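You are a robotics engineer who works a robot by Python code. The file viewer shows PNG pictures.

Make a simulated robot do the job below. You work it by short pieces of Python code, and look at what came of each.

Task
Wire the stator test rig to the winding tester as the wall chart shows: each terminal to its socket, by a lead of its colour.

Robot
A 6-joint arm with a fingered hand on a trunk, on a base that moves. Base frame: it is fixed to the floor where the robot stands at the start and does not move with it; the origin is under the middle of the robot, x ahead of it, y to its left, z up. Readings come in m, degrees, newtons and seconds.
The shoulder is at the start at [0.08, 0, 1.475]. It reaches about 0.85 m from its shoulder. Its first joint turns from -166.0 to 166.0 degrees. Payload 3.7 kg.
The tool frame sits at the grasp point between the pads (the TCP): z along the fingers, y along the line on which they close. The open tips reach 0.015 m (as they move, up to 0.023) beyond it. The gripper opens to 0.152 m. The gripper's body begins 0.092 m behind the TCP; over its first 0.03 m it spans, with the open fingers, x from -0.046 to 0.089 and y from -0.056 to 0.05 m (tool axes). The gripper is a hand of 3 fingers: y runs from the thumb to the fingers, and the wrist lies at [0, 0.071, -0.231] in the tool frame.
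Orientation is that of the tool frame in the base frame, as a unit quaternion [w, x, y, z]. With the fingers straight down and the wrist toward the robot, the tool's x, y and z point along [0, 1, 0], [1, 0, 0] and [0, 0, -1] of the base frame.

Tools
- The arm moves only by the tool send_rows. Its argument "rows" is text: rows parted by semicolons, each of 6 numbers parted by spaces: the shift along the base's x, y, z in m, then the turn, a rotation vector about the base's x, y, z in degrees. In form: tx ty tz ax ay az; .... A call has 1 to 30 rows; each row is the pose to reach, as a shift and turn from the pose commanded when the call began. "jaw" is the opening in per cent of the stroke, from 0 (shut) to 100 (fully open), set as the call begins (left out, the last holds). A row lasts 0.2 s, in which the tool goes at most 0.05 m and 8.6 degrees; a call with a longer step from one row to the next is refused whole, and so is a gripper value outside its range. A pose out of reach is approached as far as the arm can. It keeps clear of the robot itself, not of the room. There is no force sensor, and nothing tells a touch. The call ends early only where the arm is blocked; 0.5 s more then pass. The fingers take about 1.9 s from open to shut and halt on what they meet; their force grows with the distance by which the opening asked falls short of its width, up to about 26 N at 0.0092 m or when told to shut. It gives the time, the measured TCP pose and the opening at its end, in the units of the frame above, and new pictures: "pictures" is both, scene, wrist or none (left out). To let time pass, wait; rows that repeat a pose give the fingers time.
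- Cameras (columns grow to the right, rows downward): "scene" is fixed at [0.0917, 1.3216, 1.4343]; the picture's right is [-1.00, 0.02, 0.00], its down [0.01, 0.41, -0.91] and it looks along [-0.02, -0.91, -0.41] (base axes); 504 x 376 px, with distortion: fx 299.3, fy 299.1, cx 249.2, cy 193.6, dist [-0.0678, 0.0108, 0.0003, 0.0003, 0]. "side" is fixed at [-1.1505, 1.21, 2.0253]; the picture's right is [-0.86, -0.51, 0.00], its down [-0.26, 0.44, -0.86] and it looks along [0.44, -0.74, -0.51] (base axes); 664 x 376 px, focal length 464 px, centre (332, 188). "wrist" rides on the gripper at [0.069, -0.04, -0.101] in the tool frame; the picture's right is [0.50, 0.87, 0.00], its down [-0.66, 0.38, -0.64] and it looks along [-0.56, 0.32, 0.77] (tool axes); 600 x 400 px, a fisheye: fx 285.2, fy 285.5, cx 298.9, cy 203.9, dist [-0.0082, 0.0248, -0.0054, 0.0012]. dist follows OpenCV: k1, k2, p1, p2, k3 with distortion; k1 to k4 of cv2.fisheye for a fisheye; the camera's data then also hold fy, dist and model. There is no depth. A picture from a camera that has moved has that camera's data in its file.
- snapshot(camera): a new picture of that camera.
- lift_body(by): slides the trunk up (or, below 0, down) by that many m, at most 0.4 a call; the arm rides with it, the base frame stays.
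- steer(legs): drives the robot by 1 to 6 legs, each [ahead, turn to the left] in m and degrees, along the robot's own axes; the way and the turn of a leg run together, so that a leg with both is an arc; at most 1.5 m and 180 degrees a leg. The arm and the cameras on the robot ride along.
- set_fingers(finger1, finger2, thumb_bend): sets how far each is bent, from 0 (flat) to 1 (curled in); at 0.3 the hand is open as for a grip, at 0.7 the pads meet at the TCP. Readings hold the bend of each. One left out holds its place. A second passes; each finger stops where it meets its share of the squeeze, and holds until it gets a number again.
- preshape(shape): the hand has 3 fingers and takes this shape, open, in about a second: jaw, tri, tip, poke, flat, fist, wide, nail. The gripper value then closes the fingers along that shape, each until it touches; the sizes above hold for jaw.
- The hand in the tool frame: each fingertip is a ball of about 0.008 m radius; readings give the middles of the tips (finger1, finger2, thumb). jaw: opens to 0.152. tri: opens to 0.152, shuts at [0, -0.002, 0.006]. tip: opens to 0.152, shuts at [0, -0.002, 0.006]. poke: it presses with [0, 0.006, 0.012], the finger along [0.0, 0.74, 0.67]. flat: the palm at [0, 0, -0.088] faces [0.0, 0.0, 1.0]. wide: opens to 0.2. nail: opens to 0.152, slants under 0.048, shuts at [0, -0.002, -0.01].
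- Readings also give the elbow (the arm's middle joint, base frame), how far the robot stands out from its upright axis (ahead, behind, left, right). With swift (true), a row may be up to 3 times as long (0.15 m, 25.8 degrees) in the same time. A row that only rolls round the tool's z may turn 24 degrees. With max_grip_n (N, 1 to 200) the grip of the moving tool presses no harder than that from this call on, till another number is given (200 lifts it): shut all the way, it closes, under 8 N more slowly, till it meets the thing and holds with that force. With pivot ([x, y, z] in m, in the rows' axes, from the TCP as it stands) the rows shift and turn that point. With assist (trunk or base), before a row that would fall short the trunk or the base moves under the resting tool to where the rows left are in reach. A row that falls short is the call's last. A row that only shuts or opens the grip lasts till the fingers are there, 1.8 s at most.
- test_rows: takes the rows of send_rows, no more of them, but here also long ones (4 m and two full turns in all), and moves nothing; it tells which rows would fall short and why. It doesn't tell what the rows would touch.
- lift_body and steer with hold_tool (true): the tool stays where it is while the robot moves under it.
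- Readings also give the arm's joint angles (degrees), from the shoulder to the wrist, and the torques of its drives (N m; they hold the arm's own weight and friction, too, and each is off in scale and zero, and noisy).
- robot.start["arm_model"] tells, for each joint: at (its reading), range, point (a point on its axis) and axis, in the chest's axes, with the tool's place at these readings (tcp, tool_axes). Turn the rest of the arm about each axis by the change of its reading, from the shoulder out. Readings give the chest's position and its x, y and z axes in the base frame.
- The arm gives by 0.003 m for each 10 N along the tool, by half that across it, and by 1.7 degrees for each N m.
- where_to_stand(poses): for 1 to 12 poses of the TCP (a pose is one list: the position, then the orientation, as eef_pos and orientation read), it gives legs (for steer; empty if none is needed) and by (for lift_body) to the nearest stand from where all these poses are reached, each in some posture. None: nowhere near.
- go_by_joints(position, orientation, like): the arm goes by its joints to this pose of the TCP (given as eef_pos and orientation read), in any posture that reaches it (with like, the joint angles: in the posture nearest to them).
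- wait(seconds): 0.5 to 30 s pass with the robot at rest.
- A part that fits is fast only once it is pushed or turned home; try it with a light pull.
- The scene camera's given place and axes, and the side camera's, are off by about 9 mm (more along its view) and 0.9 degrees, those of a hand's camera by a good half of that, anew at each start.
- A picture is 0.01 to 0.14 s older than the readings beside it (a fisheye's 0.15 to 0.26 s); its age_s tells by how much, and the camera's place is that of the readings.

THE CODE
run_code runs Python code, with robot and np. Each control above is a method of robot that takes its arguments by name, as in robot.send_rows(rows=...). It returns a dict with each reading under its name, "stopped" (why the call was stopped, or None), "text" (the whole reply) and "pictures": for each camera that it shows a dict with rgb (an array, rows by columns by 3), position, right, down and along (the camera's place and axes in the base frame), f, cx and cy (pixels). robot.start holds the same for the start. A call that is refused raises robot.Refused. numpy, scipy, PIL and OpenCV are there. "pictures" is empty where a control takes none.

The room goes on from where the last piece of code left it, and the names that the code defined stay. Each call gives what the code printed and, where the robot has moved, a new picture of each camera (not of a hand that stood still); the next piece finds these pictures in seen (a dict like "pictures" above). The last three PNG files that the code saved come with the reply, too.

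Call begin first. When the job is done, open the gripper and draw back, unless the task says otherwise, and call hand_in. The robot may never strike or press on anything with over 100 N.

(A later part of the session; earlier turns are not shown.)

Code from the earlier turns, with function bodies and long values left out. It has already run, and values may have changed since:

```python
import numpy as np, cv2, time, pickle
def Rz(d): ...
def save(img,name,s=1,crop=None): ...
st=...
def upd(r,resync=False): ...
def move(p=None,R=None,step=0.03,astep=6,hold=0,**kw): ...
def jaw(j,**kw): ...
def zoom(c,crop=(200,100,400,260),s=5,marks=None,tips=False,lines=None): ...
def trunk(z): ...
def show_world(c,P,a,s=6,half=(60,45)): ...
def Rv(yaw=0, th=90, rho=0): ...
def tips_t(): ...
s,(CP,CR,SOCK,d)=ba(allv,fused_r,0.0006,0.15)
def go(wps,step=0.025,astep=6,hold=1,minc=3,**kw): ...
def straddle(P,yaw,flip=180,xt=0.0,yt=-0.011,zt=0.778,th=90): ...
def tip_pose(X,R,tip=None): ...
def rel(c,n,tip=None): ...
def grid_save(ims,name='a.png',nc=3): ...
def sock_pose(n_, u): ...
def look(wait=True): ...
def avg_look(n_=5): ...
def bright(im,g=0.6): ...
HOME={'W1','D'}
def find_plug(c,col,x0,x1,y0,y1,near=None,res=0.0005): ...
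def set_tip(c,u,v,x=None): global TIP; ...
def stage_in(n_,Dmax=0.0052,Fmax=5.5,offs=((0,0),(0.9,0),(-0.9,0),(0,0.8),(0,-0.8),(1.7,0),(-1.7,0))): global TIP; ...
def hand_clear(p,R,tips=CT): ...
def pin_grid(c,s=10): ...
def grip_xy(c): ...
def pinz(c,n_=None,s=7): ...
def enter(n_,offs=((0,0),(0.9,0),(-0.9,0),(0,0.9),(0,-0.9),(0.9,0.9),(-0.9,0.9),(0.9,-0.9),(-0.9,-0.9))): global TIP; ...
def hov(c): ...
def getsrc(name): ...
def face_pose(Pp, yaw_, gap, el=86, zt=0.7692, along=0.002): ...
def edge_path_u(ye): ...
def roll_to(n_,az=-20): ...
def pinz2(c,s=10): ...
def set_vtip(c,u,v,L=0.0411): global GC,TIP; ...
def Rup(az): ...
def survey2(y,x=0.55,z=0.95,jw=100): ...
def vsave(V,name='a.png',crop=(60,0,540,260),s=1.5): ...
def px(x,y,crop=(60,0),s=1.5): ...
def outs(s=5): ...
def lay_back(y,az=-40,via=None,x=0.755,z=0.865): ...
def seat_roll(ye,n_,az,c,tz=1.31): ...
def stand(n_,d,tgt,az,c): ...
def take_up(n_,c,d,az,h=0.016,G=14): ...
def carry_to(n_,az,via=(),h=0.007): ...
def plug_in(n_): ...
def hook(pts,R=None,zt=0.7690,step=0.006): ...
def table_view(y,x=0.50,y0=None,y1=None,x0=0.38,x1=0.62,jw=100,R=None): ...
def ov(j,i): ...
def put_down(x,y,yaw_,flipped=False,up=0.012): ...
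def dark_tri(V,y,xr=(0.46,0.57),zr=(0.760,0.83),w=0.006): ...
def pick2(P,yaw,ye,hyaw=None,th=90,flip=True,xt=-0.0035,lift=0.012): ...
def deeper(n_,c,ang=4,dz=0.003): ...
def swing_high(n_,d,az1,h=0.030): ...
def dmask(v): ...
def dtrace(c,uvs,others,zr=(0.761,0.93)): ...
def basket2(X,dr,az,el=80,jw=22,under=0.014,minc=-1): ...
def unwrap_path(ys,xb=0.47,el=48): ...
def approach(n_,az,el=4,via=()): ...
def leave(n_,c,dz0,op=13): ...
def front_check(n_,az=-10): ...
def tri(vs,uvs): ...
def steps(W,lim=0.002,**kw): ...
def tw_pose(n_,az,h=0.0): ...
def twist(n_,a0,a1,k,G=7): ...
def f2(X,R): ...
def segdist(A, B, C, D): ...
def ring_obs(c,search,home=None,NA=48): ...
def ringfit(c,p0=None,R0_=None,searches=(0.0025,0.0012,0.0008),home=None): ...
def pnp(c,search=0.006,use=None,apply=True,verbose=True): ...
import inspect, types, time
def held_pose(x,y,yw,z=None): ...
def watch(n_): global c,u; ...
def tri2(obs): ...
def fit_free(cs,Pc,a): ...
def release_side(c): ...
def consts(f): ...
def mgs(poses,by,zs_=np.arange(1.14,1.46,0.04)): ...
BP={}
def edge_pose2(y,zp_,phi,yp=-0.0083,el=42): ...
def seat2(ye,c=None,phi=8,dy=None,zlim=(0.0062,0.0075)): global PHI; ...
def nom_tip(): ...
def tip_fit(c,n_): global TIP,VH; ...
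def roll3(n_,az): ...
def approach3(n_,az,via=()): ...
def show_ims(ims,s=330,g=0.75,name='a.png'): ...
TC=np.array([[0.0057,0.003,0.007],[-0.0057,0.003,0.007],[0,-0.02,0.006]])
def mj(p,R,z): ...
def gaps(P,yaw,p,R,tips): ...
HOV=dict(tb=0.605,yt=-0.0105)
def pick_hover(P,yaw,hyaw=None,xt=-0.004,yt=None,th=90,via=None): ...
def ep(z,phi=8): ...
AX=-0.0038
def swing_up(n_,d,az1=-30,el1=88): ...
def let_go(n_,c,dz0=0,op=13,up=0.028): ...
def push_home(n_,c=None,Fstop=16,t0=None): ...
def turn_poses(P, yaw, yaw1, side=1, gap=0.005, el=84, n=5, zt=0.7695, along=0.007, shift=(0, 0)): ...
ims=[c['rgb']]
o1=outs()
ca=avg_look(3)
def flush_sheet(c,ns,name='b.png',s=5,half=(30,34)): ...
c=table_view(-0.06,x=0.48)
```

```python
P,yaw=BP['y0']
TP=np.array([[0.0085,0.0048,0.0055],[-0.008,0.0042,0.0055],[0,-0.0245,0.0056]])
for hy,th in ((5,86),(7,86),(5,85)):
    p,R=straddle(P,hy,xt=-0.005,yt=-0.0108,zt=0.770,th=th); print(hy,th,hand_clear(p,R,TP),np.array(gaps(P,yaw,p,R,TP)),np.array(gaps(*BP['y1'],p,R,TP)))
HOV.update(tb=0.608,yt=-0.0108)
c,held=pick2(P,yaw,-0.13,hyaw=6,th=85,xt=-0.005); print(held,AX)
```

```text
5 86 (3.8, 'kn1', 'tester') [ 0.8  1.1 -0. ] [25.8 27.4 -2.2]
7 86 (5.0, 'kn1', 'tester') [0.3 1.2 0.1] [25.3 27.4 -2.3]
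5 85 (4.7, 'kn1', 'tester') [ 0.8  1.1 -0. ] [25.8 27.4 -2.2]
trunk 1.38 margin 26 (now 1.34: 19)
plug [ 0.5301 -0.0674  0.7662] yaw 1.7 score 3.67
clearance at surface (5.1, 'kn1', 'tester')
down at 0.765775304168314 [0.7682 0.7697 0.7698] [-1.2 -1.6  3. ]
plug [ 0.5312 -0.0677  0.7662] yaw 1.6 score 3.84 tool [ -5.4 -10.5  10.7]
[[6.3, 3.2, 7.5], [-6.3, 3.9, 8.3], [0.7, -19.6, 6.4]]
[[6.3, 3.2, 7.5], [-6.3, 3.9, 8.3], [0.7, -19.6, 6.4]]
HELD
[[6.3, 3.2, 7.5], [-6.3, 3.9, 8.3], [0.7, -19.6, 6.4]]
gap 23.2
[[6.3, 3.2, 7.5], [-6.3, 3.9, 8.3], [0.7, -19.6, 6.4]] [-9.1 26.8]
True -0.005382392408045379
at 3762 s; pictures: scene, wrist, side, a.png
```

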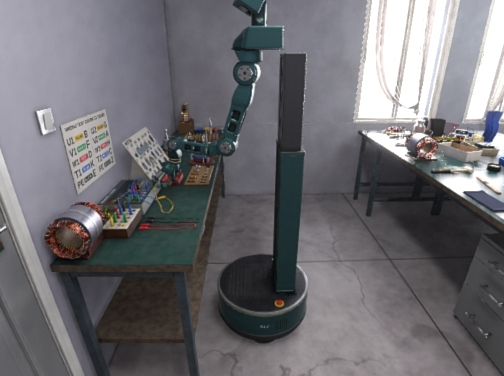

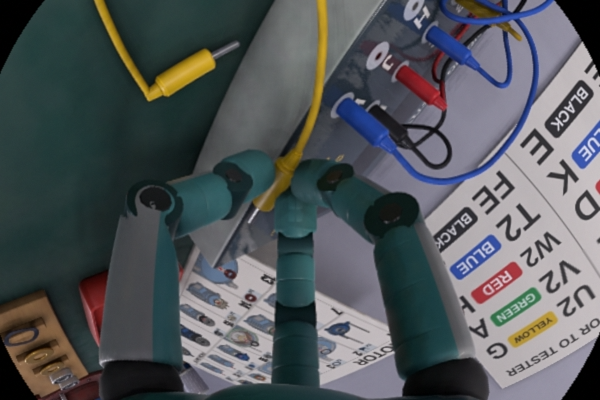

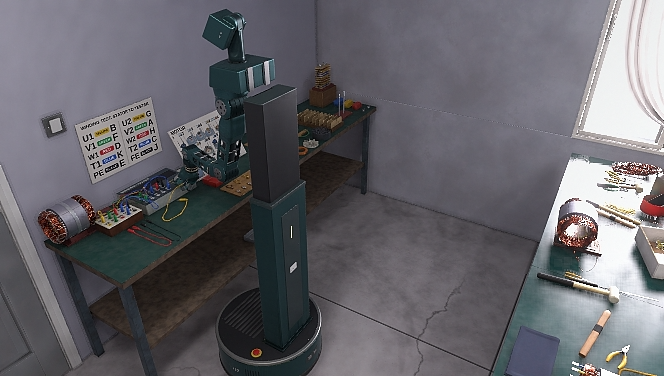

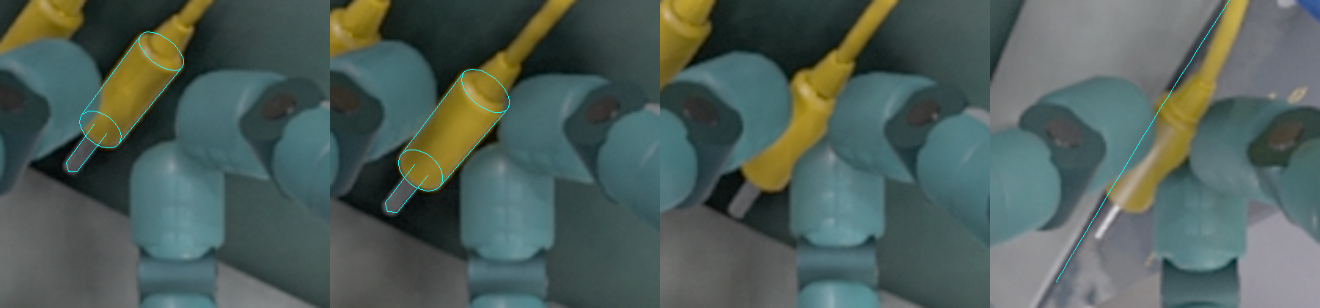

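```python
p,R=edge_pose2(-0.13,0.006,8); cl=hand_clear(p,R,TC); print(cl)
ye=-0.13 if cl[0]>2 else -0.145
if ye!=-0.13: move(st.p+[0,-0.015,0],step=0.006,hold=1); c=look()
c,ims,ok=seat2(ye,c=c,phi=8); show_ims(ims)
for az in (-8,-14,-20):
    R=Rv(az,12); print(az,[hand_clear(SOCK[k]-[0,0,0.007]-R@nom_tip(),R,T_) for k in ('G',) for T_ in (TC,TC+[[0,0,0],[0,0,0],[0,-0.007,0]])])
if ok:
    move(st.p+[-0.01,0,0.005],step=0.005); trunk(1.32); y=st.p[1]
    go([([0.545,y,st.p[2]+0.025],Rv(0,35)@Rz(-85)),([0.53,-0.09,0.885],Rv(0,20)@Rz(-45)),([0.52,-0.04,0.89],Rv(-5,16)),([0.52,-0.005,0.89],Rv(-8,16))],step=0.018,astep=5)
    c=look(); print(tips_t())
```

```text
(11.2, 'dist0', 'tester')
edge offset -1.4 rel -0.8
z 10.5 [-0.3 -0.  -2.2] [[6.3, 3.2, 7.5], [-6.3, 3.9, 8.3], [0.7, -19.6, 6.4]]
z 9.0 [ 0.9  0.7 -6.3] [[6.3, 3.2, 7.5], [-6.3, 3.9, 8.3], [0.7, -19.6, 6.4]]
contact at 12.2
to 7.5
[[4.5, 3.1, 7.1], [-5.4, 3.0, 8.2], [0.0, -19.5, 5.5]]
SEATED gap 22.6
-8 [(3.0, 'dist2', 'plug'), (-2.3, 'dist2', 'plug')]
-14 [(1.5, 'dj2', 'plug'), (-3.4, 'dist2', 'plug')]
-20 [(-1.4, 'dj2', 'plug'), (-5.3, 'dj2', 'plug')]
[[4.5, 3.1, 7.1], [-5.4, 3.0, 8.2], [0.0, -18.7, 5.1]]
at 3779 s; pictures: scene, wrist, side, a.png
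```

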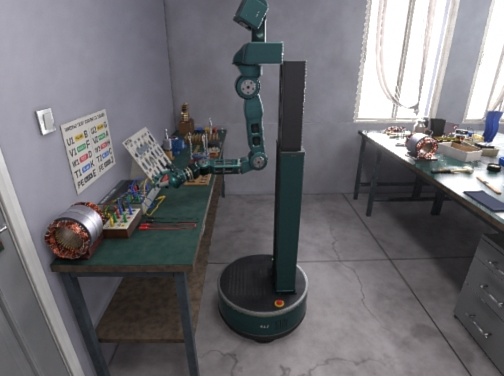

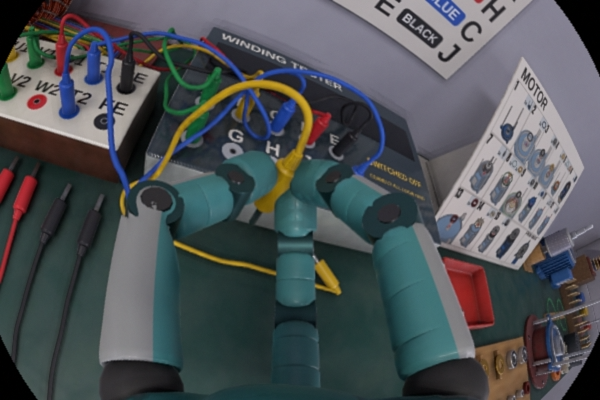

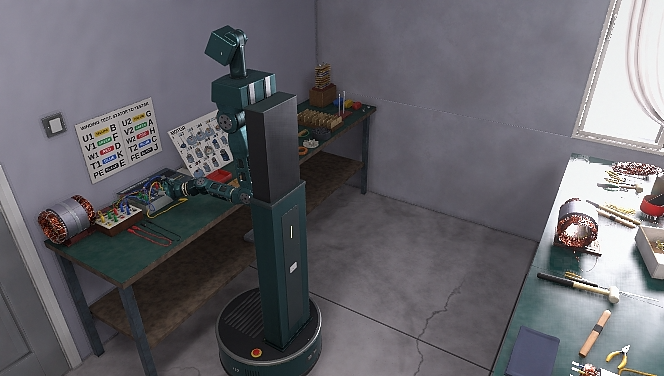

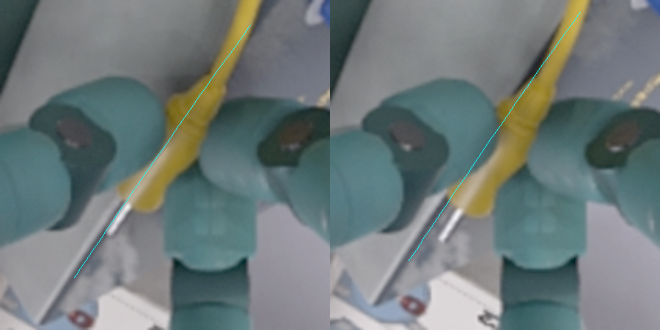

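```python
c=approach3('H',-14)
```

```text
pnp holes 0 ring (116, 119) true-cmd [ 1.  -0.6  1.2] [-0.36  0.1  -0.19]
[[4.5, 3.1, 7.1], [-5.4, 3.0, 8.2], [0.0, -18.7, 5.1]]
VH [ -4.5  -7.9  10.1 -81.4   1. ] score 2.74 TIP [-37.7  -7.2  15.5] px [251.  221.7] [-7.5  0.5  8. ]
grid origin 234 199 scale 10
at 3781 s; pictures: scene, wrist, side, b.png
```

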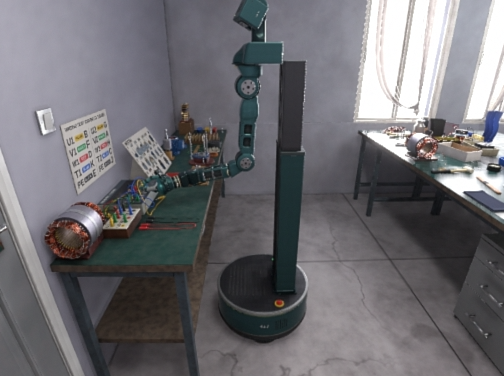

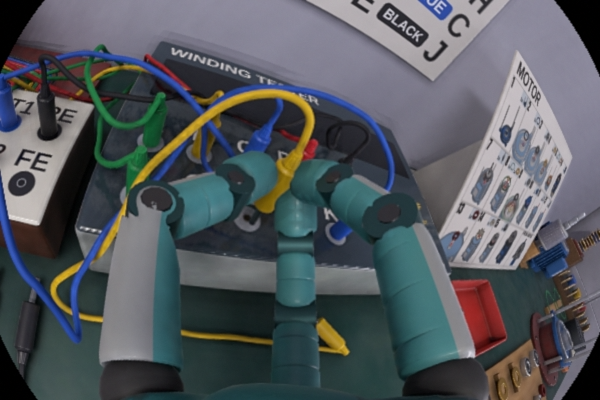

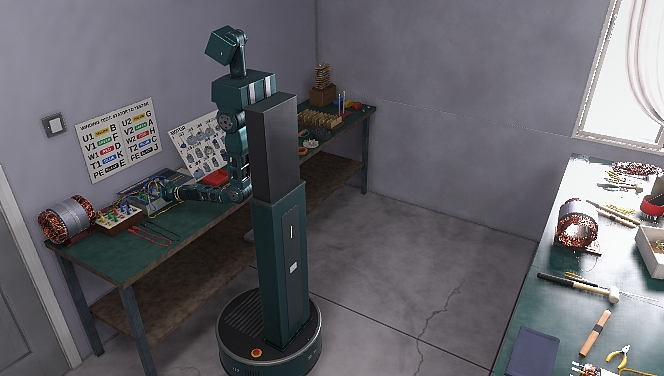

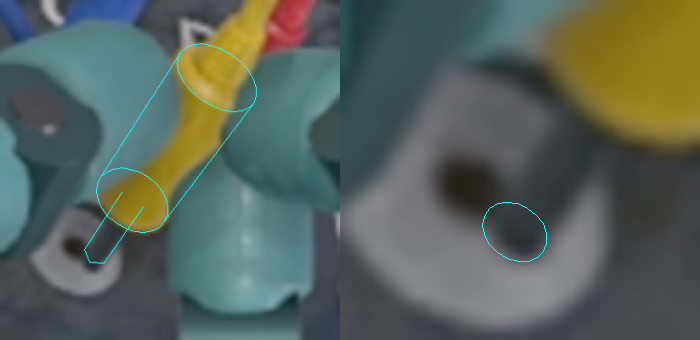

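```python
set_tip(c,251.7,221.3,-0.0376)
c,ims,d=stage_in('H',Dmax=0.0066,Fmax=4.5)
show_ims(ims,300,0.7,'b.png')
if d>0.0056: c,u=stand('H',d,'G',-30,c)
```

```text
TIP [-37.6  -6.8  16. ]
servo 4 [-0.5  0.   1.4]
dn [-0.5  0.1 -0.5] dev [ 0.6 -0.4  0.9] F [-3.8 -0.3  2. ] 
dn [ 0.6 -0.1 -2.3] dev [ 1.6 -0.6  0.8] F [-0.6 -0.2  0.6] 
dn [-0.2  0.5 -4.6] dev [ 0.8 -0.   0.3] F [-2.8 -1.1  1. ] 
dn [ 0.1  0.2 -5.6] dev [ 1.1 -0.3  1.1] F [-3.1 -1.2  3.4] 
dn [ 0.   0.1 -6.8] dev [ 0.9 -0.5  1.6] F [-1.8 -0.9  4.2] 
STAGED (0, 0) depth 6.8 [[4.5, 3.1, 7.1], [-5.4, 3.0, 8.2], [0.0, -18.7, 5.1]]
trunk 1.32 margin 27 (now 1.32: 27)
Traceback (most recent call last):
  File "code456", line 4, in <module>
    if d>0.0056: c,u=stand('H',d,'G',-30,c)
                     ~~~~~^^^^^^^^^^^^^^^^^
  File "code245", line 3, in stand
    c,u,ims=swing_up(n_,d,az1=az,el1=88); grid_save([bright(i,0.7) for i in ims]); return c,u
            ~~~~~~~~^^^^^^^^^^^^^^^^^^^^
RuntimeError: clearance (-2.5, 'dist1', 'tester')
at 3801 s; pictures: scene, wrist, side, b.png
```

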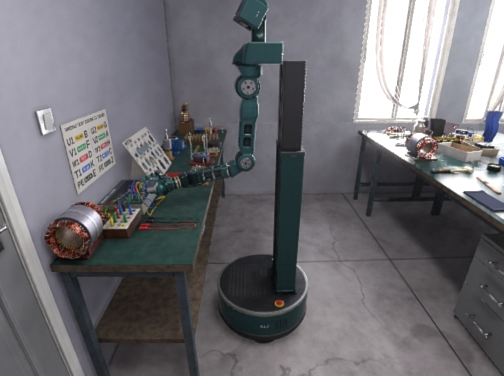

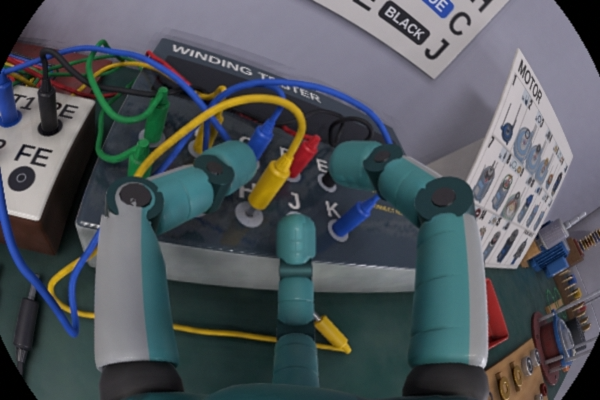

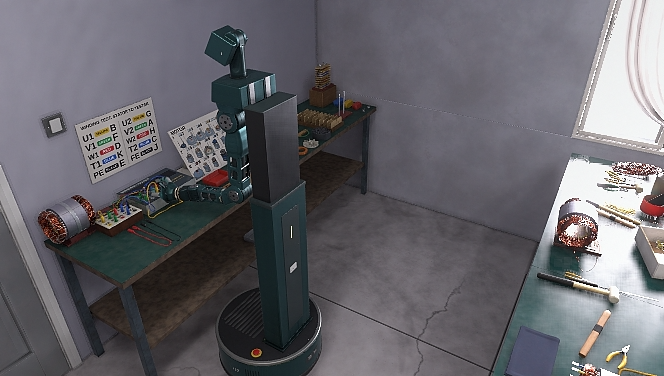

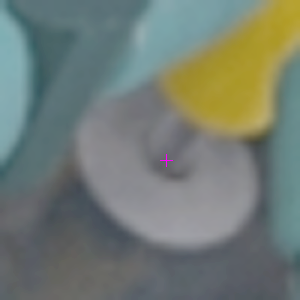

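```python
src=open('h67.py').read().replace("over(Pc,e1,b,0.008),over(Pc,27,a0,0.008)","over(Pc+[0,0,0.004],e1,b,0.008),over(Pc+[0,0,0.003],27,a0,0.008)")
open('h71.py','w').write(src); exec(src)
c,u,ims=swing_up('H',d,az1=-30,el1=88); show_ims(ims,400,0.7)
```

```text
standing [ 5.5  2.9 -0.5] score 3.31
pnp holes 0 ring (289, 316) true-cmd [ 0.7 -0.2  0.9] [-0.17 -0.06  0.1 ]
at 3808 s; pictures: scene, wrist, side, a.png
```

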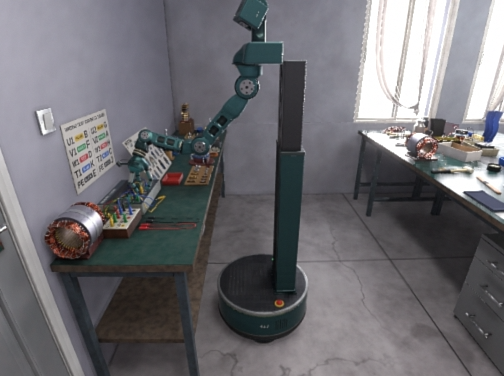

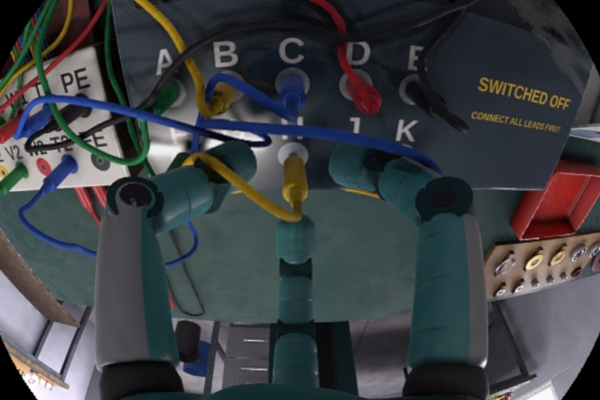

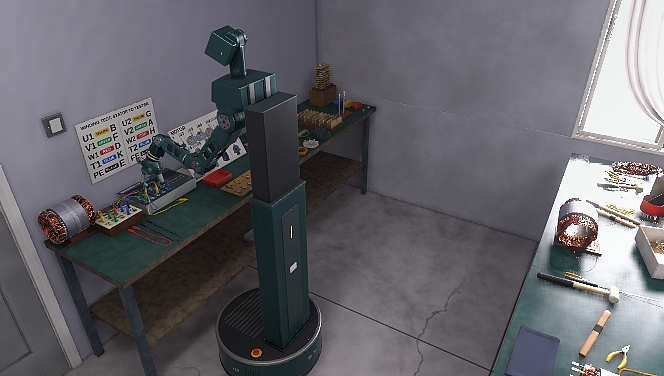

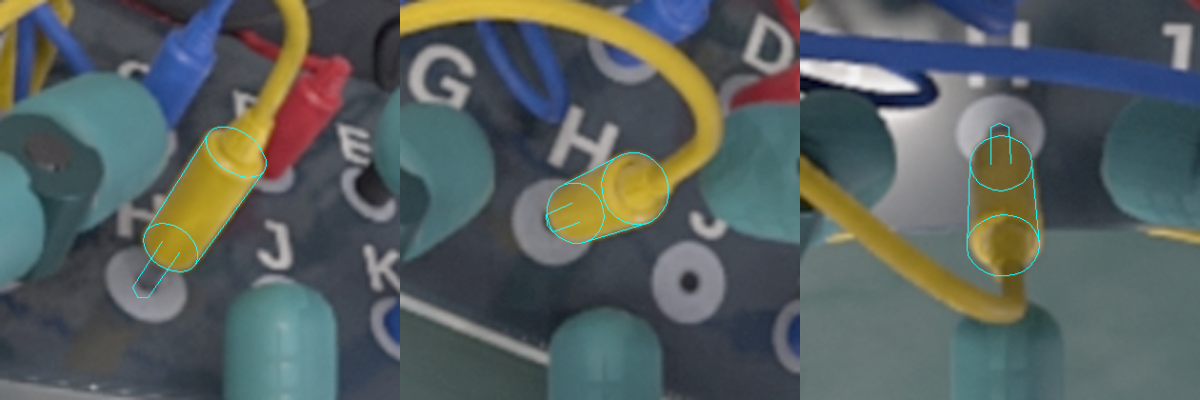

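```python
c=take_up('H',c,6.0,-30,h=0.017)
```

```text
grip off [ 0.9 -0.8] r 12.0 [[11.4, 6.8, 6.7], [-9.6, 5.9, 6.6], [0.3, -11.5, 6.3]]
grip off [ 0.8 -0.7] r 12.0 [[11.4, 6.8, 6.7], [-9.6, 5.9, 6.6], [0.3, -11.5, 6.3]]
TIP [-0.3 -0.2 47.5] lean 2.6 [[11.8, 7.2, 6.7], [-10.3, 6.8, 6.8], [-0.2, -10.7, 6.1]]
lift [-0.7  1.  -0.7] dev [ 1.1 -0.1  0.6] F [-0.7 -0.  -0.2] 
lift [-0.3  0.9 10.7] dev [ 1.5 -0.2  1. ] F [-0.7  0.3  0.5] 
pnp holes 0 ring (417, 430) true-cmd [ 1.4 -0.2  0.9] [-0.38 -0.06  0.14]
[[11.7, 6.9, 6.4], [-9.7, 6.1, 5.9], [-0.4, -10.1, 6.4]]
origin 275 137 scale 10 pred [293.8 149.3]
at 3824 s; pictures: scene, wrist, side, b.png
```

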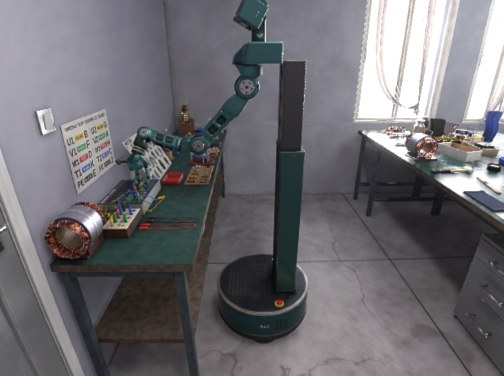

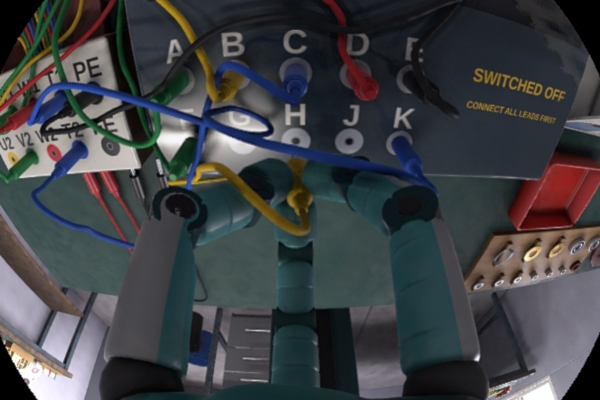

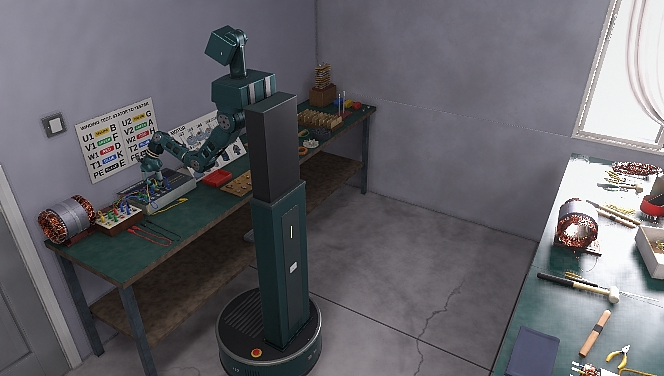

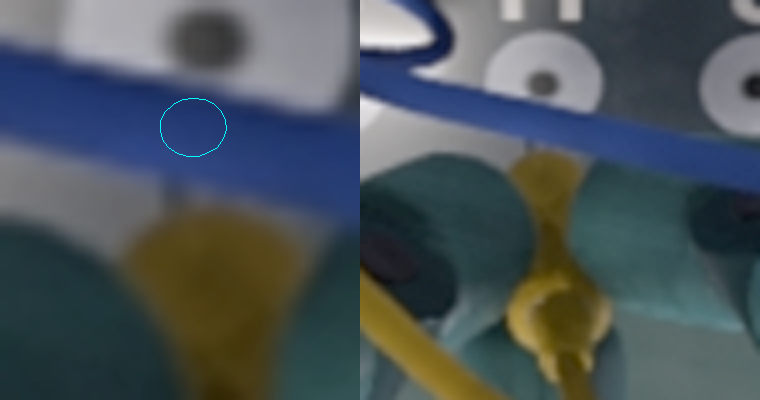

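```python
R=Rv(-30,90)
go([(tip_pose(SOCK['G']+[-0.004,0,0.009],R),R)],step=0.008,minc=-1)
c=avg_look(3); pnp(c); print(tips_t(),rel(c,'G'))
save(np.hstack([pinz2(c),cv2.resize(bright(zoom(c,(250,110,350,220),4),0.7),(400,400))]),'b.png')
```

```text
pnp holes 0 ring (469, 492) true-cmd [ 1.4 -0.4  0.3] [-0.36 -0.08  0.13]
[[11.7, 6.9, 6.4], [-9.7, 6.1, 5.9], [-0.4, -10.1, 6.4]] [-2.5 -0.7  9.3]
origin 275 137 scale 10 pred [293.8 149.3]
at 3826 s; pictures: scene, wrist, side, b.png
```

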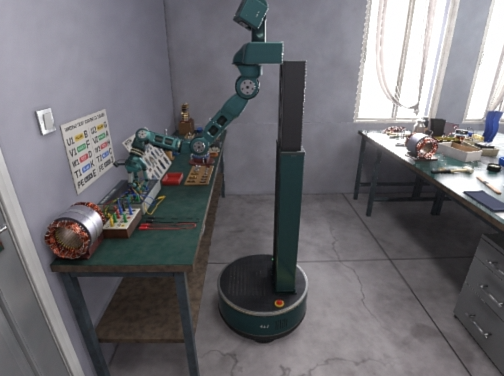

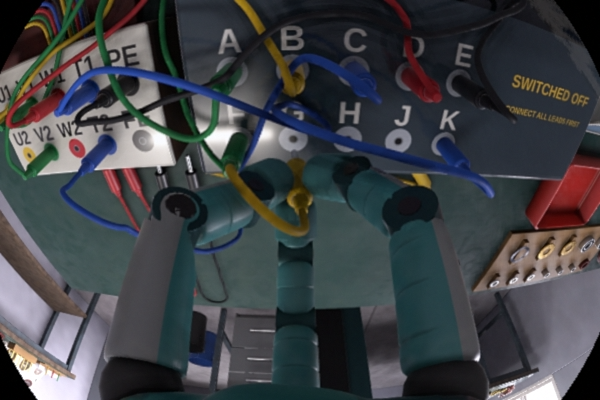

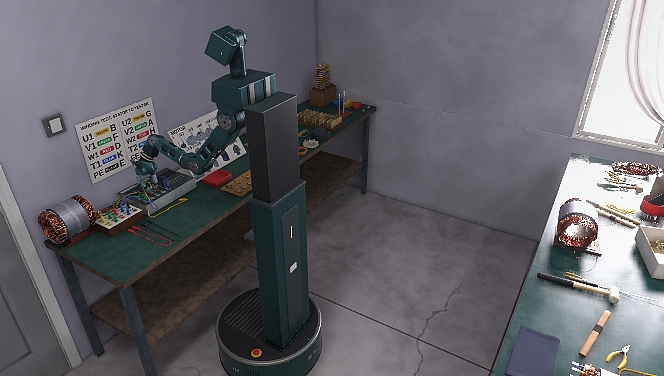

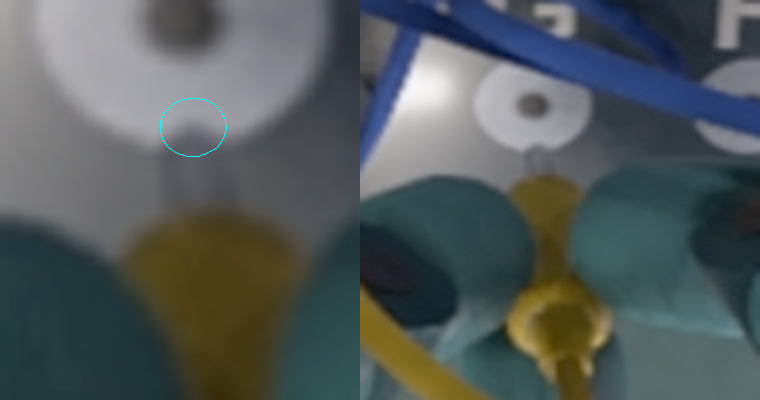

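```python
set_vtip(c,294.1,151.5,0.0409)
c=carry_to('G',-30)
cl=hand_clear(tip_pose(SOCK['G']+[0,0,-0.0186],st.R),st.R,np.array(c['tips'])); print(cl)
if cl[0]>0.5:
    c,dz0=plug_in('G')
```

```text
TIP [-1.4  0.6 47. ] tilt 3.8
margins [32] jump 0 (15.6, 'dist2', 'plug')
pnp holes 0 ring (437, 461) true-cmd [ 2.  -0.3  0.3] [-0.38  0.15  0.07]
[ 1.9 -0.6  7.3] [[11.7, 6.9, 6.4], [-9.7, 6.1, 5.9], [-0.4, -10.1, 6.4]]
origin 276 139 scale 10 pred [294.1 151.5]
(2.1, 'dj2', 'plug')
servo 2 [-0.2 -0.4  2.1]
(0, 0) -0.5:-0N 1.6:0N 3.3:0N 4.7:-0N
start [ 0.1 -0.4 -4.7] dev [ 1.5 -0.5  1.6] F [-0.1  0.   1.3] 
4.7:0N 7.0:3N 10.7:4N 12.8:5N 13.8:8N 14.7:9N 17.2:9N 19.4:11N 19.7:14N 20.2:19N 
 (0.2,-0.2) (0.3,-0.1) (0.7,0.1) (0.4,0.2) (0.7,0.4) (0.7,0.3) (0.6,0.4) (0.9,0.5) (1.1,0.5) [[10.9, 6.6, 5.5], [-9.0, 5.0, 5.0], [0.5, -8.7, 6.3]]
at 3847 s; pictures: scene, wrist, side, b.png, a.png
```

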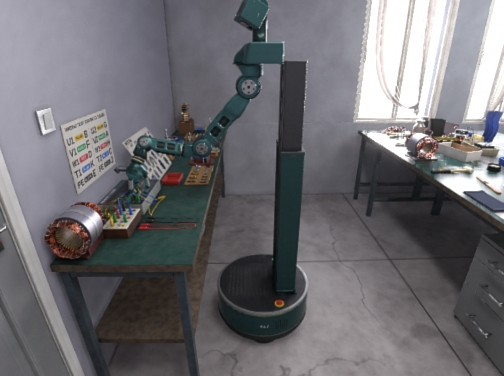

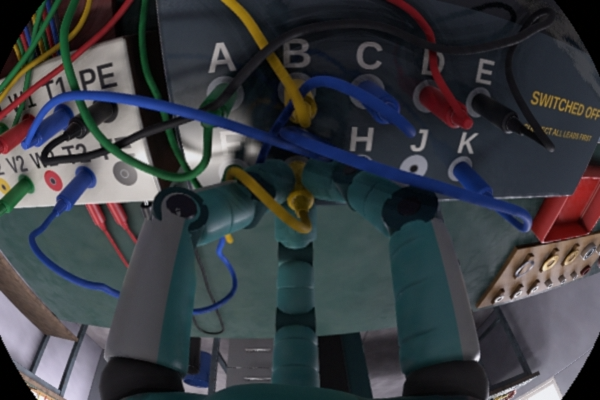

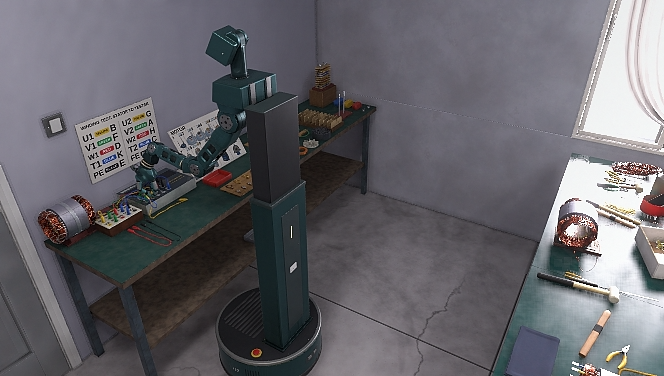

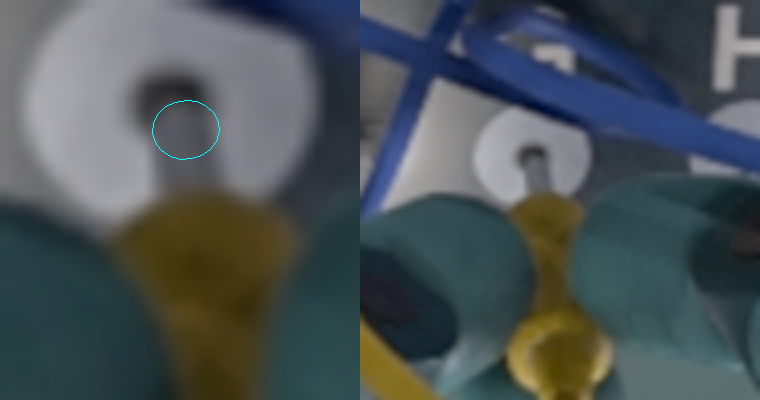

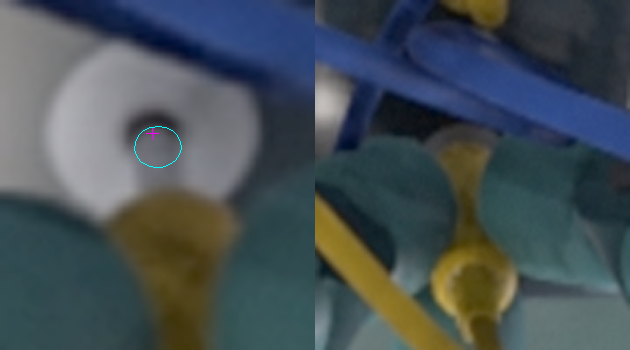

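```python
c=leave('G',c,dz0,op=10)
move(st.p+[0,-0.005,0.025],step=0.008,hold=1)
front_check('G')
```

```text
pnp holes 2 ring (348, 362) true-cmd [ 0.9 -0.3  1.2] [-0.45 -0.05 -0.35]
at 3859 s; pictures: scene, wrist, side, a.png, b.png
```

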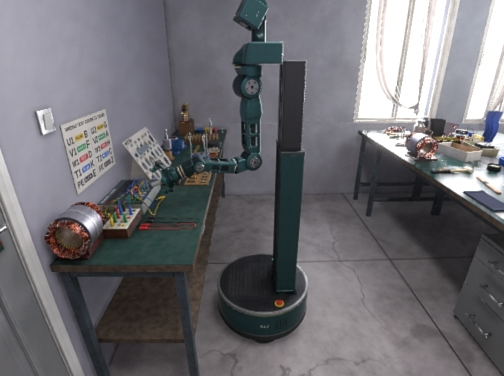

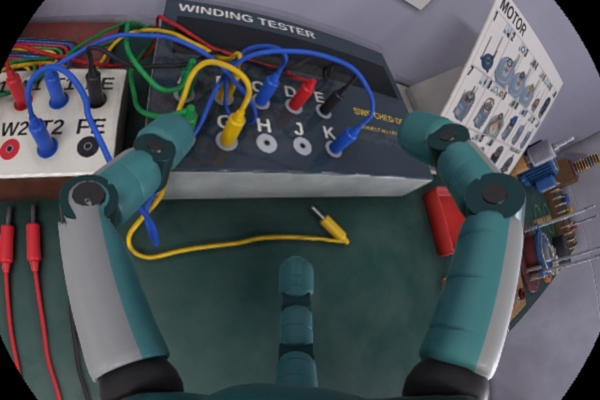

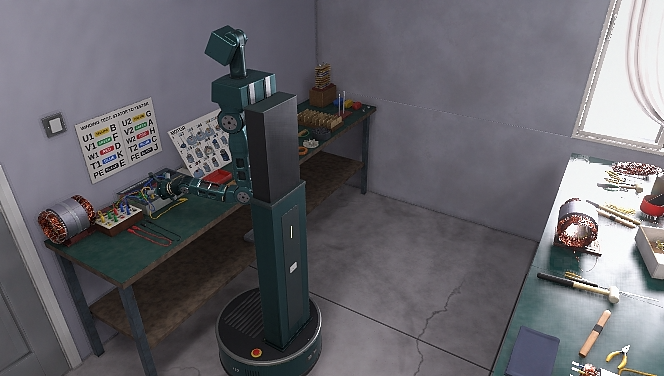

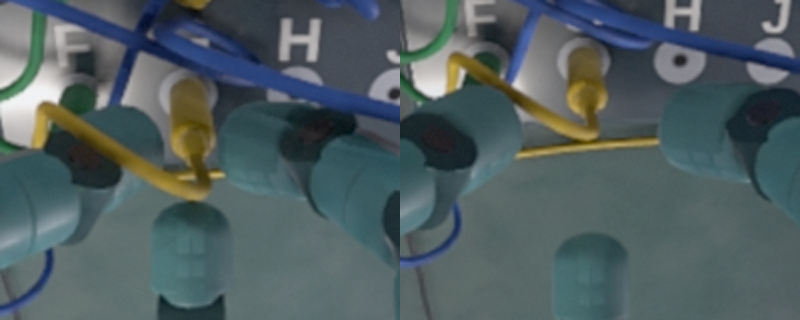

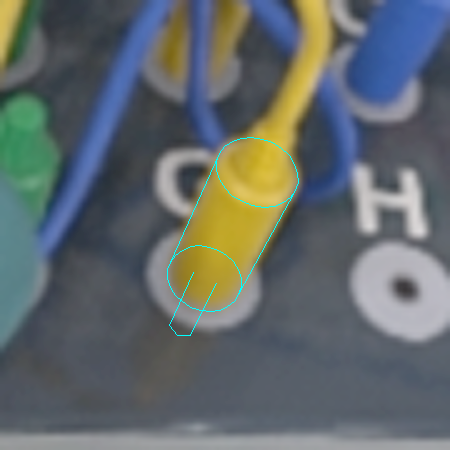

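```python
for n in ['table_view','find_plug','pick2','pick_hover','pick_close','seat2','roll3','approach3','stage_in','stand','regrip','push_home','take_up','carry_to','plug_in','leave','turn_poses','hook','unwrap_path','straddle','gaps','hand_clear']:
    try:
        print(getsrc(n))
    except Exception as e:
        print(n,'ERR',e)
print(HOV, HOME)
```

```text
None
('h51.py', "def find_plug(c,col,x0,x1,y0,y1,near=None,res=0.0005):\n    o=ortho(c,x0,x1,y0,y1,ZP,res); m=cmask(dict(rgb=o),col); best=[]\n    m=cv2.GaussianBlur(m,(0,0),1); k=int(0.022/res); yy,xx=np.mgrid[-k:k+1,-k:k+1]*res\n    for yaw in range(-180,180,6):\n        a=adir(yaw); u=-yy*a[0]-xx*a[1]; v=yy*a[1]-xx*a[0]\n        ins=(np.abs(u)<0.0135)&(np.abs(v)<0.005); out=((np.abs(u)<0.0135)&(np.abs(v)>0.0072)&(np.abs(v)<0.0095))|((u>0.0165)&(u<0.021)&(np.abs(v)<0.005))\n        K=(ins/ins.sum()-0.9*out/out.sum()).astype(np.float32); s=cv2.filter2D(m,-1,K)\n        if near is not None:\n            I,J=np.mgrid[:s.shape[0],:s.shape[1]]; s=s*(np.hypot(x1-I*res-near[0],y1-J*res-near[1])<near[2])\n        i,j=np.unravel_index(np.argmax(s),s.shape); best.append((float(s[i,j]),x1-i*res,y1-j*res,yaw))\n    b=max(best); P,yaw,s_=fit_table([c],b[1],b[2],b[3],z=ZP); print('found',P.round(4),'yaw %.1f'%yaw,'scores %.2f %.2f'%(b[0],s_)); return P,yaw\n\n")
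None
('h62.py', "def pick_hover(P,yaw,hyaw=None,xt=-0.004,yt=-0.0105,th=90,via=None):\n    hy=yaw if hyaw is None else hyaw; dz=P[2]-0.7662\n    setf(finger1=0.70,finger2=0.70,thumb_bend=0.605)\n    p,R=straddle(P,hy,xt=xt,yt=yt,zt=0.783+dz,th=th)\n    go((via or [])+[(p+[0,0,0.025 if dz<0.01 else 0.015],R)],step=0.03,astep=7,minc=0); go([(p,R)],step=0.01,minc=-4)\n    c=look(); pnp(c,verbose=False); P,yaw,s_=fit_table([c],P[0],P[1],yaw,z=P[2],rng=0.003); print('plug',P,'yaw %.1f score %.2f'%(yaw,s_))\n    if hyaw is None: hy=yaw\n    p,R=straddle(P,hy,xt=xt,yt=yt,zt=0.783+dz,th=th); dev=c['fp']-c['cp']\n    if 'obs' not in c or len(c['obs'])<4: dev[2]=0\n    move(p-dev,R,hold=1); st.dz=dev[2]; print('clearance at surface',hand_clear(p-[0,0,0.013],R,np.array(st.r['fingertips'])))\n    return c,P,yaw\n")
('h62.py', "def pick_close(P,yaw,G=4,lift=0.004,Fmax=3):\n    global AX\n    dz=P[2]-0.7662-getattr(st,'dz',0)\n    touch_down(zs=tuple(z+dz for z in (0.773,0.7708,0.7693,0.768,0.7668,0.7655)),Fmax=Fmax); c,P,yaw=refit(P,yaw,rng=0.0015,z=P[2]); ims=[ovw(c,P,yaw)]\n    AX=(c['fR'].T@(P-c['fp']))[0]\n    jaw(0,max_grip_n=G); upd(robot.wait(seconds=1)); print(tips_t()); c=look(); ims.append(zoom(c,CF,3))\n    move(st.p+[0,0,0.0025+lift],step=0.002,hold=1); c=look(); print(tips_t())\n    ims.append(zoom(c,CF,3)); held=c['tips'][2,1]<-0.0165\n    print('HELD' if held else 'NOT HELD'); return c,ims,held\n")
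None
None
None
('h63.py', "def stage_in(n_,Dmax=0.0052,Fmax=5.5,offs=((0,0),(0.9,0),(-0.9,0),(0,0.8),(0,-0.8),(1.7,0),(-1.7,0))):\n    global TIP\n    T0=TIP.copy(); ims=[]; t0=None\n    hr=nrm(np.r_[0,(T0-CP)[1:]]); sd=np.cross([1,0,0],hr)\n    for o in offs:\n        TIP=T0-(hr*o[0]+sd*o[1])/1000\n        c=servo(n_,[0,0,0.0012],tol=0.0003,it=5)\n        if t0 is None: t0=tavg(2)[0]\n        blocked=False; dz0=(c['fp']-c['cp'])[2]\n        for k in range(8):\n            r_=rel(c,n_)/1000; g=0.6 if r_[2]>0 else 0\n            move(st.p+[-r_[0]*g,-r_[1]*g,-0.0018],hold=1,**PUSH); c,F=see(n_,'dn',t0); d=-rel(c,n_)[2]/1000\n            if d<0.0028 and F[2]>2.5 and (c['fp']-c['cp'])[2]-dz0>0.001: blocked=True; break\n            if F[2]>Fmax or d>Dmax: break\n        ims.append(zq(c,n_))\n        st.Fz=F[2]\n        if not blocked and F[2]<2.5 and d<Dmax: raise RuntimeError('arm does not follow')\n        if not blocked: print('STAGED',o,'depth %.1f'%(d*1000),tips_t()); return c,ims,d\n        move(st.p+[0,0,d+0.001+(c['fp']-c['cp'])[2]-dz0],hold=1,**PUSH)\n    raise RuntimeError('not staged')\n\n")
None
('h64.py', "def regrip(n_,c,d=5,R=None,G=9,below=0.0065):\n    global TIP,GC\n    R=st.R if R is None else R; p=at_tips(n_,0.0476-d/1000-below,R); dev=c['fp']-c['cp']\n    jaw(16,max_grip_n=4); move(p-dev,R,step=0.005,hold=1)\n    c=look(); pnp(c,verbose=False); e=p-c['fp']\n    if np.abs(e).max()>0.0007: move(st.p+e,hold=1)\n    jaw(0,max_grip_n=4); upd(robot.wait(seconds=0.5))\n    for k in range(3):\n        c=look(); pnp(c,verbose=False); x,r_,z=grip_xy(c); e=SOCK[n_][:2]-x; print('grip off',(-e*1000).round(1),'r %.1f'%(r_*1000),tips_t())\n        if np.linalg.norm(e)<0.0012 or k==2: break\n        move(st.p+np.r_[e,0],step=0.0015,hold=1,**PUSH)\n    jaw(0,max_grip_n=G);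 c=look(); pnp(c,verbose=False); x,r_,z=grip_xy(c); up=nrm(np.r_[x,z]-SOCK[n_])\n    TIP=c['fR'].T@(SOCK[n_]-up*d/1000-c['fp']); GC=c['fR'].T@(np.r_[x,z]-c['fp']); print('TIP',(TIP*1000).round(1),'lean %.1f'%np.degrees(np.arccos(up[2])),tips_t())\n    return c\n")
('h55.py', "def push_home(n_,c=None,Fstop=16,t0=None):\n    if t0 is None: t0=tavg(2)[0]\n    c,F=see(n_,'start',t0); dz0=(c['fp']-c['cp'])[2]; D_=[-rel(c,n_)[2]]; Fs=[0]\n    for k in range(18):\n        stp=0.004 if (Fs[-1]<6 and D_[-1]<10) else 0.0025\n        move(st.p+[0,0,-stp],step=0.002,hold=1,**PUSH); c,F=see(n_,pr=False,t0=t0)\n        D_.append(-rel(c,n_)[2]); Fs.append(F[2])\n        if F[2]>Fstop+(5 if D_[-1]<17 else 0) or (D_[-1]<9 and F[2]>11): break\n    print(' '.join('%.1f:%.0fN'%x for x in zip(D_,Fs)),'lat',rel(c,n_)[:2],tips_t())\n    return c,t0,D_[-1],dz0\n")
None
None
None
None
None
None
None
('h23.py', 'def straddle(P,yaw,flip=180,xt=0.0,yt=-0.011,zt=0.778,th=90):\n    R=Rz(yaw)@Ry(-(90-th))@Rv(flip,90)\n    return np.array([P[0],P[1],zt])-R@np.array([xt,yt,0.006]),R\n')
None
None
{'tb': 0.605, 'yt': -0.0105} {'D', 'V2', 'F', 'G', 'K', 'V1', 'U1', 'C', 'A', 'PE', 'T2', 'E', 'W1', 'B', 'T1'}
at 3859 s; pictures: none, as the robot has not moved
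```

```python
import inspect,glob,re
def src2(n):
    f=globals()[n]
    try:
        return inspect.getsource(f)
    except Exception as e:
        pass
    r=getsrc(n)
    if r: return r[1]
    return n+str(inspect.signature(f))+' '+str(f.__code__.co_filename)+' names '+str(f.__code__.co_names)+' consts '+str(f.__code__.co_consts)
for n in ['table_view','pick2','seat2','roll3','approach3','stand','take_up','carry_to','plug_in','leave','turn_poses','hook','unwrap_path','gaps','hand_clear','go','move','steps','rebase','trunk']:
    print(src2(n)); print()
```

```text
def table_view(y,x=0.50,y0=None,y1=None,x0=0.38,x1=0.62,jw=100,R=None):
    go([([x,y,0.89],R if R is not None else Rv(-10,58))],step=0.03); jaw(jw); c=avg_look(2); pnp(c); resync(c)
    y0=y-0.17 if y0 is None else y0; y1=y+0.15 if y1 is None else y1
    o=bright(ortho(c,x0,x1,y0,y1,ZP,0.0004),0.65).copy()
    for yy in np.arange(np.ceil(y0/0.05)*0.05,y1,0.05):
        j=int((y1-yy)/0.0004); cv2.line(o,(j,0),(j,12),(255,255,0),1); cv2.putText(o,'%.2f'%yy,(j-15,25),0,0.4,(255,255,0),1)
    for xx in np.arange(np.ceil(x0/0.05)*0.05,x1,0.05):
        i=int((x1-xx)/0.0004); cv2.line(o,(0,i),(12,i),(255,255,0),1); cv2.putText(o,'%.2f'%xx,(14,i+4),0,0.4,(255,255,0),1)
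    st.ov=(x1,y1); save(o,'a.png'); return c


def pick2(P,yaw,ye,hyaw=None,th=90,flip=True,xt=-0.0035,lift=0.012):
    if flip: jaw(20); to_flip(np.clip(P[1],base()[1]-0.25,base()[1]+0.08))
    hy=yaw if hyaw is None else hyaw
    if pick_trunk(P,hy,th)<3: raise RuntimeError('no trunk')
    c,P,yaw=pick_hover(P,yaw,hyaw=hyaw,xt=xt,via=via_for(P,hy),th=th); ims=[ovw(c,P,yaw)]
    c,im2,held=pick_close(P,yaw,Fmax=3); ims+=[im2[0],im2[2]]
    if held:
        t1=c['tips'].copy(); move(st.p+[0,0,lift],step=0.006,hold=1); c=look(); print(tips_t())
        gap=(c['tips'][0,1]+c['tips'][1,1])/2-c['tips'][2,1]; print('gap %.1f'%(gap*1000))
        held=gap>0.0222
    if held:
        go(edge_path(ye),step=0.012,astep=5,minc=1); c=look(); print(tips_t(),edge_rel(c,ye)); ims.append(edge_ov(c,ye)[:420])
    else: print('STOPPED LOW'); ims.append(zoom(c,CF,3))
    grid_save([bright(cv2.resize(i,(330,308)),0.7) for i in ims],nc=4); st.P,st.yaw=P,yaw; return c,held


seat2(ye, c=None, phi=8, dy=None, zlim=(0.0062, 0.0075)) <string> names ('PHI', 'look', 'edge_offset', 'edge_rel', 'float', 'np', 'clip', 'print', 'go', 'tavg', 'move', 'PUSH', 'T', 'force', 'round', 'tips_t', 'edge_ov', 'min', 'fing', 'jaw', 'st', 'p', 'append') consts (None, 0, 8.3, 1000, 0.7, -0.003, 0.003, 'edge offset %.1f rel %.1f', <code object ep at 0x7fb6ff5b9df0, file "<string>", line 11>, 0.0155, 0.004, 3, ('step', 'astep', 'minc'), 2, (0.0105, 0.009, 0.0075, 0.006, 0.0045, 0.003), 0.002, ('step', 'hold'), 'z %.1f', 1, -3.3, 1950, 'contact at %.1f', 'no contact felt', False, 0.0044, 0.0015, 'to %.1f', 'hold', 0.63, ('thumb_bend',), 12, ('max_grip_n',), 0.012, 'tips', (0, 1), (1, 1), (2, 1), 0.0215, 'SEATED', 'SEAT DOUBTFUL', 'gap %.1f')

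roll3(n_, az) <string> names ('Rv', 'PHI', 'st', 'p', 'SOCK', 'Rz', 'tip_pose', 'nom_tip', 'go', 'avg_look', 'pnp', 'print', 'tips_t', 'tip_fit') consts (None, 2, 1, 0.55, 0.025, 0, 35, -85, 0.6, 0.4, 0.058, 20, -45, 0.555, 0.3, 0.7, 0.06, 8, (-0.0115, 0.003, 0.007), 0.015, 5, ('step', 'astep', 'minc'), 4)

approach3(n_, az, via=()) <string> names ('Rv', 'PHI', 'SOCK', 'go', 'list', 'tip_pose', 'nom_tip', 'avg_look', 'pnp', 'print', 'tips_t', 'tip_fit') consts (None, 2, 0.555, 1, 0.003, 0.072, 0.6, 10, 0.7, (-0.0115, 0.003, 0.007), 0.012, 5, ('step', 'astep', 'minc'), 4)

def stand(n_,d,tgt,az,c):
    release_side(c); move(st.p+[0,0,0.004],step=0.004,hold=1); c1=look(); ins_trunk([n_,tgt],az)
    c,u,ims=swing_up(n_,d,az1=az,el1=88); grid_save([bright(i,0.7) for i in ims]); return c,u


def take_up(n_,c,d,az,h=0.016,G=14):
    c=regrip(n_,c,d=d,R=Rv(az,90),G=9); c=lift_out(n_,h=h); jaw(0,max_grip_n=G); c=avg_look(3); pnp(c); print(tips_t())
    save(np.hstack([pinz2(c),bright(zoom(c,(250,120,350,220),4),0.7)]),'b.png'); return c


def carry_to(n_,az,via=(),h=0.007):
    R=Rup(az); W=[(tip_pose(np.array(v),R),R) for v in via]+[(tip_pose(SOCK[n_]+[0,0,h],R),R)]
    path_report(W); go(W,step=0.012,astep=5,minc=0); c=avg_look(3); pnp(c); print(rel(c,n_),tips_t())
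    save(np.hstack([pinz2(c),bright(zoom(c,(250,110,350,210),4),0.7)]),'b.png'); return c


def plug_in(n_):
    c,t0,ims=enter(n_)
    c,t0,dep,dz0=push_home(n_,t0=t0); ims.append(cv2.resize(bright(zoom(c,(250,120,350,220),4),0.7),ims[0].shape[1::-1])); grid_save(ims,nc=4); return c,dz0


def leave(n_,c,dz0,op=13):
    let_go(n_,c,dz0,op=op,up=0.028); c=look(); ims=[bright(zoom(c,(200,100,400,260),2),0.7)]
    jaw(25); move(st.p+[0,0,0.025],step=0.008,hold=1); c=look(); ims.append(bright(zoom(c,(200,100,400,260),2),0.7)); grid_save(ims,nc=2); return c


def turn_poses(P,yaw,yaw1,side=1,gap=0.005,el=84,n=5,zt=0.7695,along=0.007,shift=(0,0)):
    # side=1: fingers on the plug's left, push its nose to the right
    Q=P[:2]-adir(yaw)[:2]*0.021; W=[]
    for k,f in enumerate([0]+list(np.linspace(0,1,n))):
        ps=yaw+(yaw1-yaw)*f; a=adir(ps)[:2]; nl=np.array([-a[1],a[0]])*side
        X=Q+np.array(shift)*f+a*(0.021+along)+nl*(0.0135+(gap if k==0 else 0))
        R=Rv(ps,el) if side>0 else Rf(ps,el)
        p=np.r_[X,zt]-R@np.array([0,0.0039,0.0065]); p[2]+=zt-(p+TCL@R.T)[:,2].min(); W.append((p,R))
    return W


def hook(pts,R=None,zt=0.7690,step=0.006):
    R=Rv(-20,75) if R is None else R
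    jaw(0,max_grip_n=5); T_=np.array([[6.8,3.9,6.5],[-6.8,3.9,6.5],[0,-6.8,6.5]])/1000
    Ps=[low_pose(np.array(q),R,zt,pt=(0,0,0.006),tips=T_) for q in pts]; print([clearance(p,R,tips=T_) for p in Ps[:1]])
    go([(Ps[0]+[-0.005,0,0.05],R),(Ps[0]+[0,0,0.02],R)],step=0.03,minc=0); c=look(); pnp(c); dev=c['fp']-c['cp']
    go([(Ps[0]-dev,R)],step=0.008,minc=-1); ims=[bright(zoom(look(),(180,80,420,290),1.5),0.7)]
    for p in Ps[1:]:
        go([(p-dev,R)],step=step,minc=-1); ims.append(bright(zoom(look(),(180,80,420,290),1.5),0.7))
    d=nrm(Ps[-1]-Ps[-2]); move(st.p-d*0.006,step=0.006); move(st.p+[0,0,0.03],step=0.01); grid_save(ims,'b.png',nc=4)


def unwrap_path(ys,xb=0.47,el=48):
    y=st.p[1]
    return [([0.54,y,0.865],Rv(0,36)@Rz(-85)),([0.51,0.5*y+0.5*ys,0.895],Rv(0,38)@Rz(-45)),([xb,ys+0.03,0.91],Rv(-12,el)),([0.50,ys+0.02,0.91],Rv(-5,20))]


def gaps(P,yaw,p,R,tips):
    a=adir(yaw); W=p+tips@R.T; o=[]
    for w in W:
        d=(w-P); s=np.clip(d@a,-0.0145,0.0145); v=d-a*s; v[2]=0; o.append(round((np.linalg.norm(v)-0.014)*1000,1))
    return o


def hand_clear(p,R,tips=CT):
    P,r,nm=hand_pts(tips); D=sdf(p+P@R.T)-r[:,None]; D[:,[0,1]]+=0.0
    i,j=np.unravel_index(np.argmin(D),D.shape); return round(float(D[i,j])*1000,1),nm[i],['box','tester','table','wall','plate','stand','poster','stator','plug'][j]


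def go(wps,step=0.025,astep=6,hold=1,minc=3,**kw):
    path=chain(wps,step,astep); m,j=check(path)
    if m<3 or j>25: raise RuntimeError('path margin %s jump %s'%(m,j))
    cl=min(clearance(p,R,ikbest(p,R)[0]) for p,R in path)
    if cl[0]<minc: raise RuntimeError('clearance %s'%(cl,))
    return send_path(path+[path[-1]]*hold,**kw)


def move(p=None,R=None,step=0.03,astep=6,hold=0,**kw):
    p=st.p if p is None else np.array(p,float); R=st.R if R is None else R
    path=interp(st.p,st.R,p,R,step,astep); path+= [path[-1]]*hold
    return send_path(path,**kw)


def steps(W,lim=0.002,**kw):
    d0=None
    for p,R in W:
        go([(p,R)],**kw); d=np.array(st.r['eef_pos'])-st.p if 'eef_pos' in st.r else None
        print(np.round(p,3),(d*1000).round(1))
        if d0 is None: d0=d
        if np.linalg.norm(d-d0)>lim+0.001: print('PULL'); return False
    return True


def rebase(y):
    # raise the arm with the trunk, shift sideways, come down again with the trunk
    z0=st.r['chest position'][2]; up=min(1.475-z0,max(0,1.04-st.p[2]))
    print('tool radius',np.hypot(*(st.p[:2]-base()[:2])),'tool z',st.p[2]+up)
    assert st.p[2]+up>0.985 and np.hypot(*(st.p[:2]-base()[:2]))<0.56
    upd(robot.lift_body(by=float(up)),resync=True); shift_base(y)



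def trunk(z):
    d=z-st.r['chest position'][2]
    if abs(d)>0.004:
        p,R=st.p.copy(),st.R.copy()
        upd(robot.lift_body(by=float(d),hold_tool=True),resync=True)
at 3859 s; pictures: none, as the robot has not moved
```

```python
jaw(25)
c=table_view(-0.06,x=0.49)
P,yaw=find_plug(c,'yellow',0.46,0.58,-0.14,-0.02)
```

```text
pnp holes 2 ring (194, 195) true-cmd [ 0.5 -0.3  1.5] [-0.17 -0.11 -0.07]
found [ 0.5355 -0.1072  0.7662] yaw -139.4 scores 0.29 3.18
at 3865 s; pictures: scene, wrist, side, a.png
```

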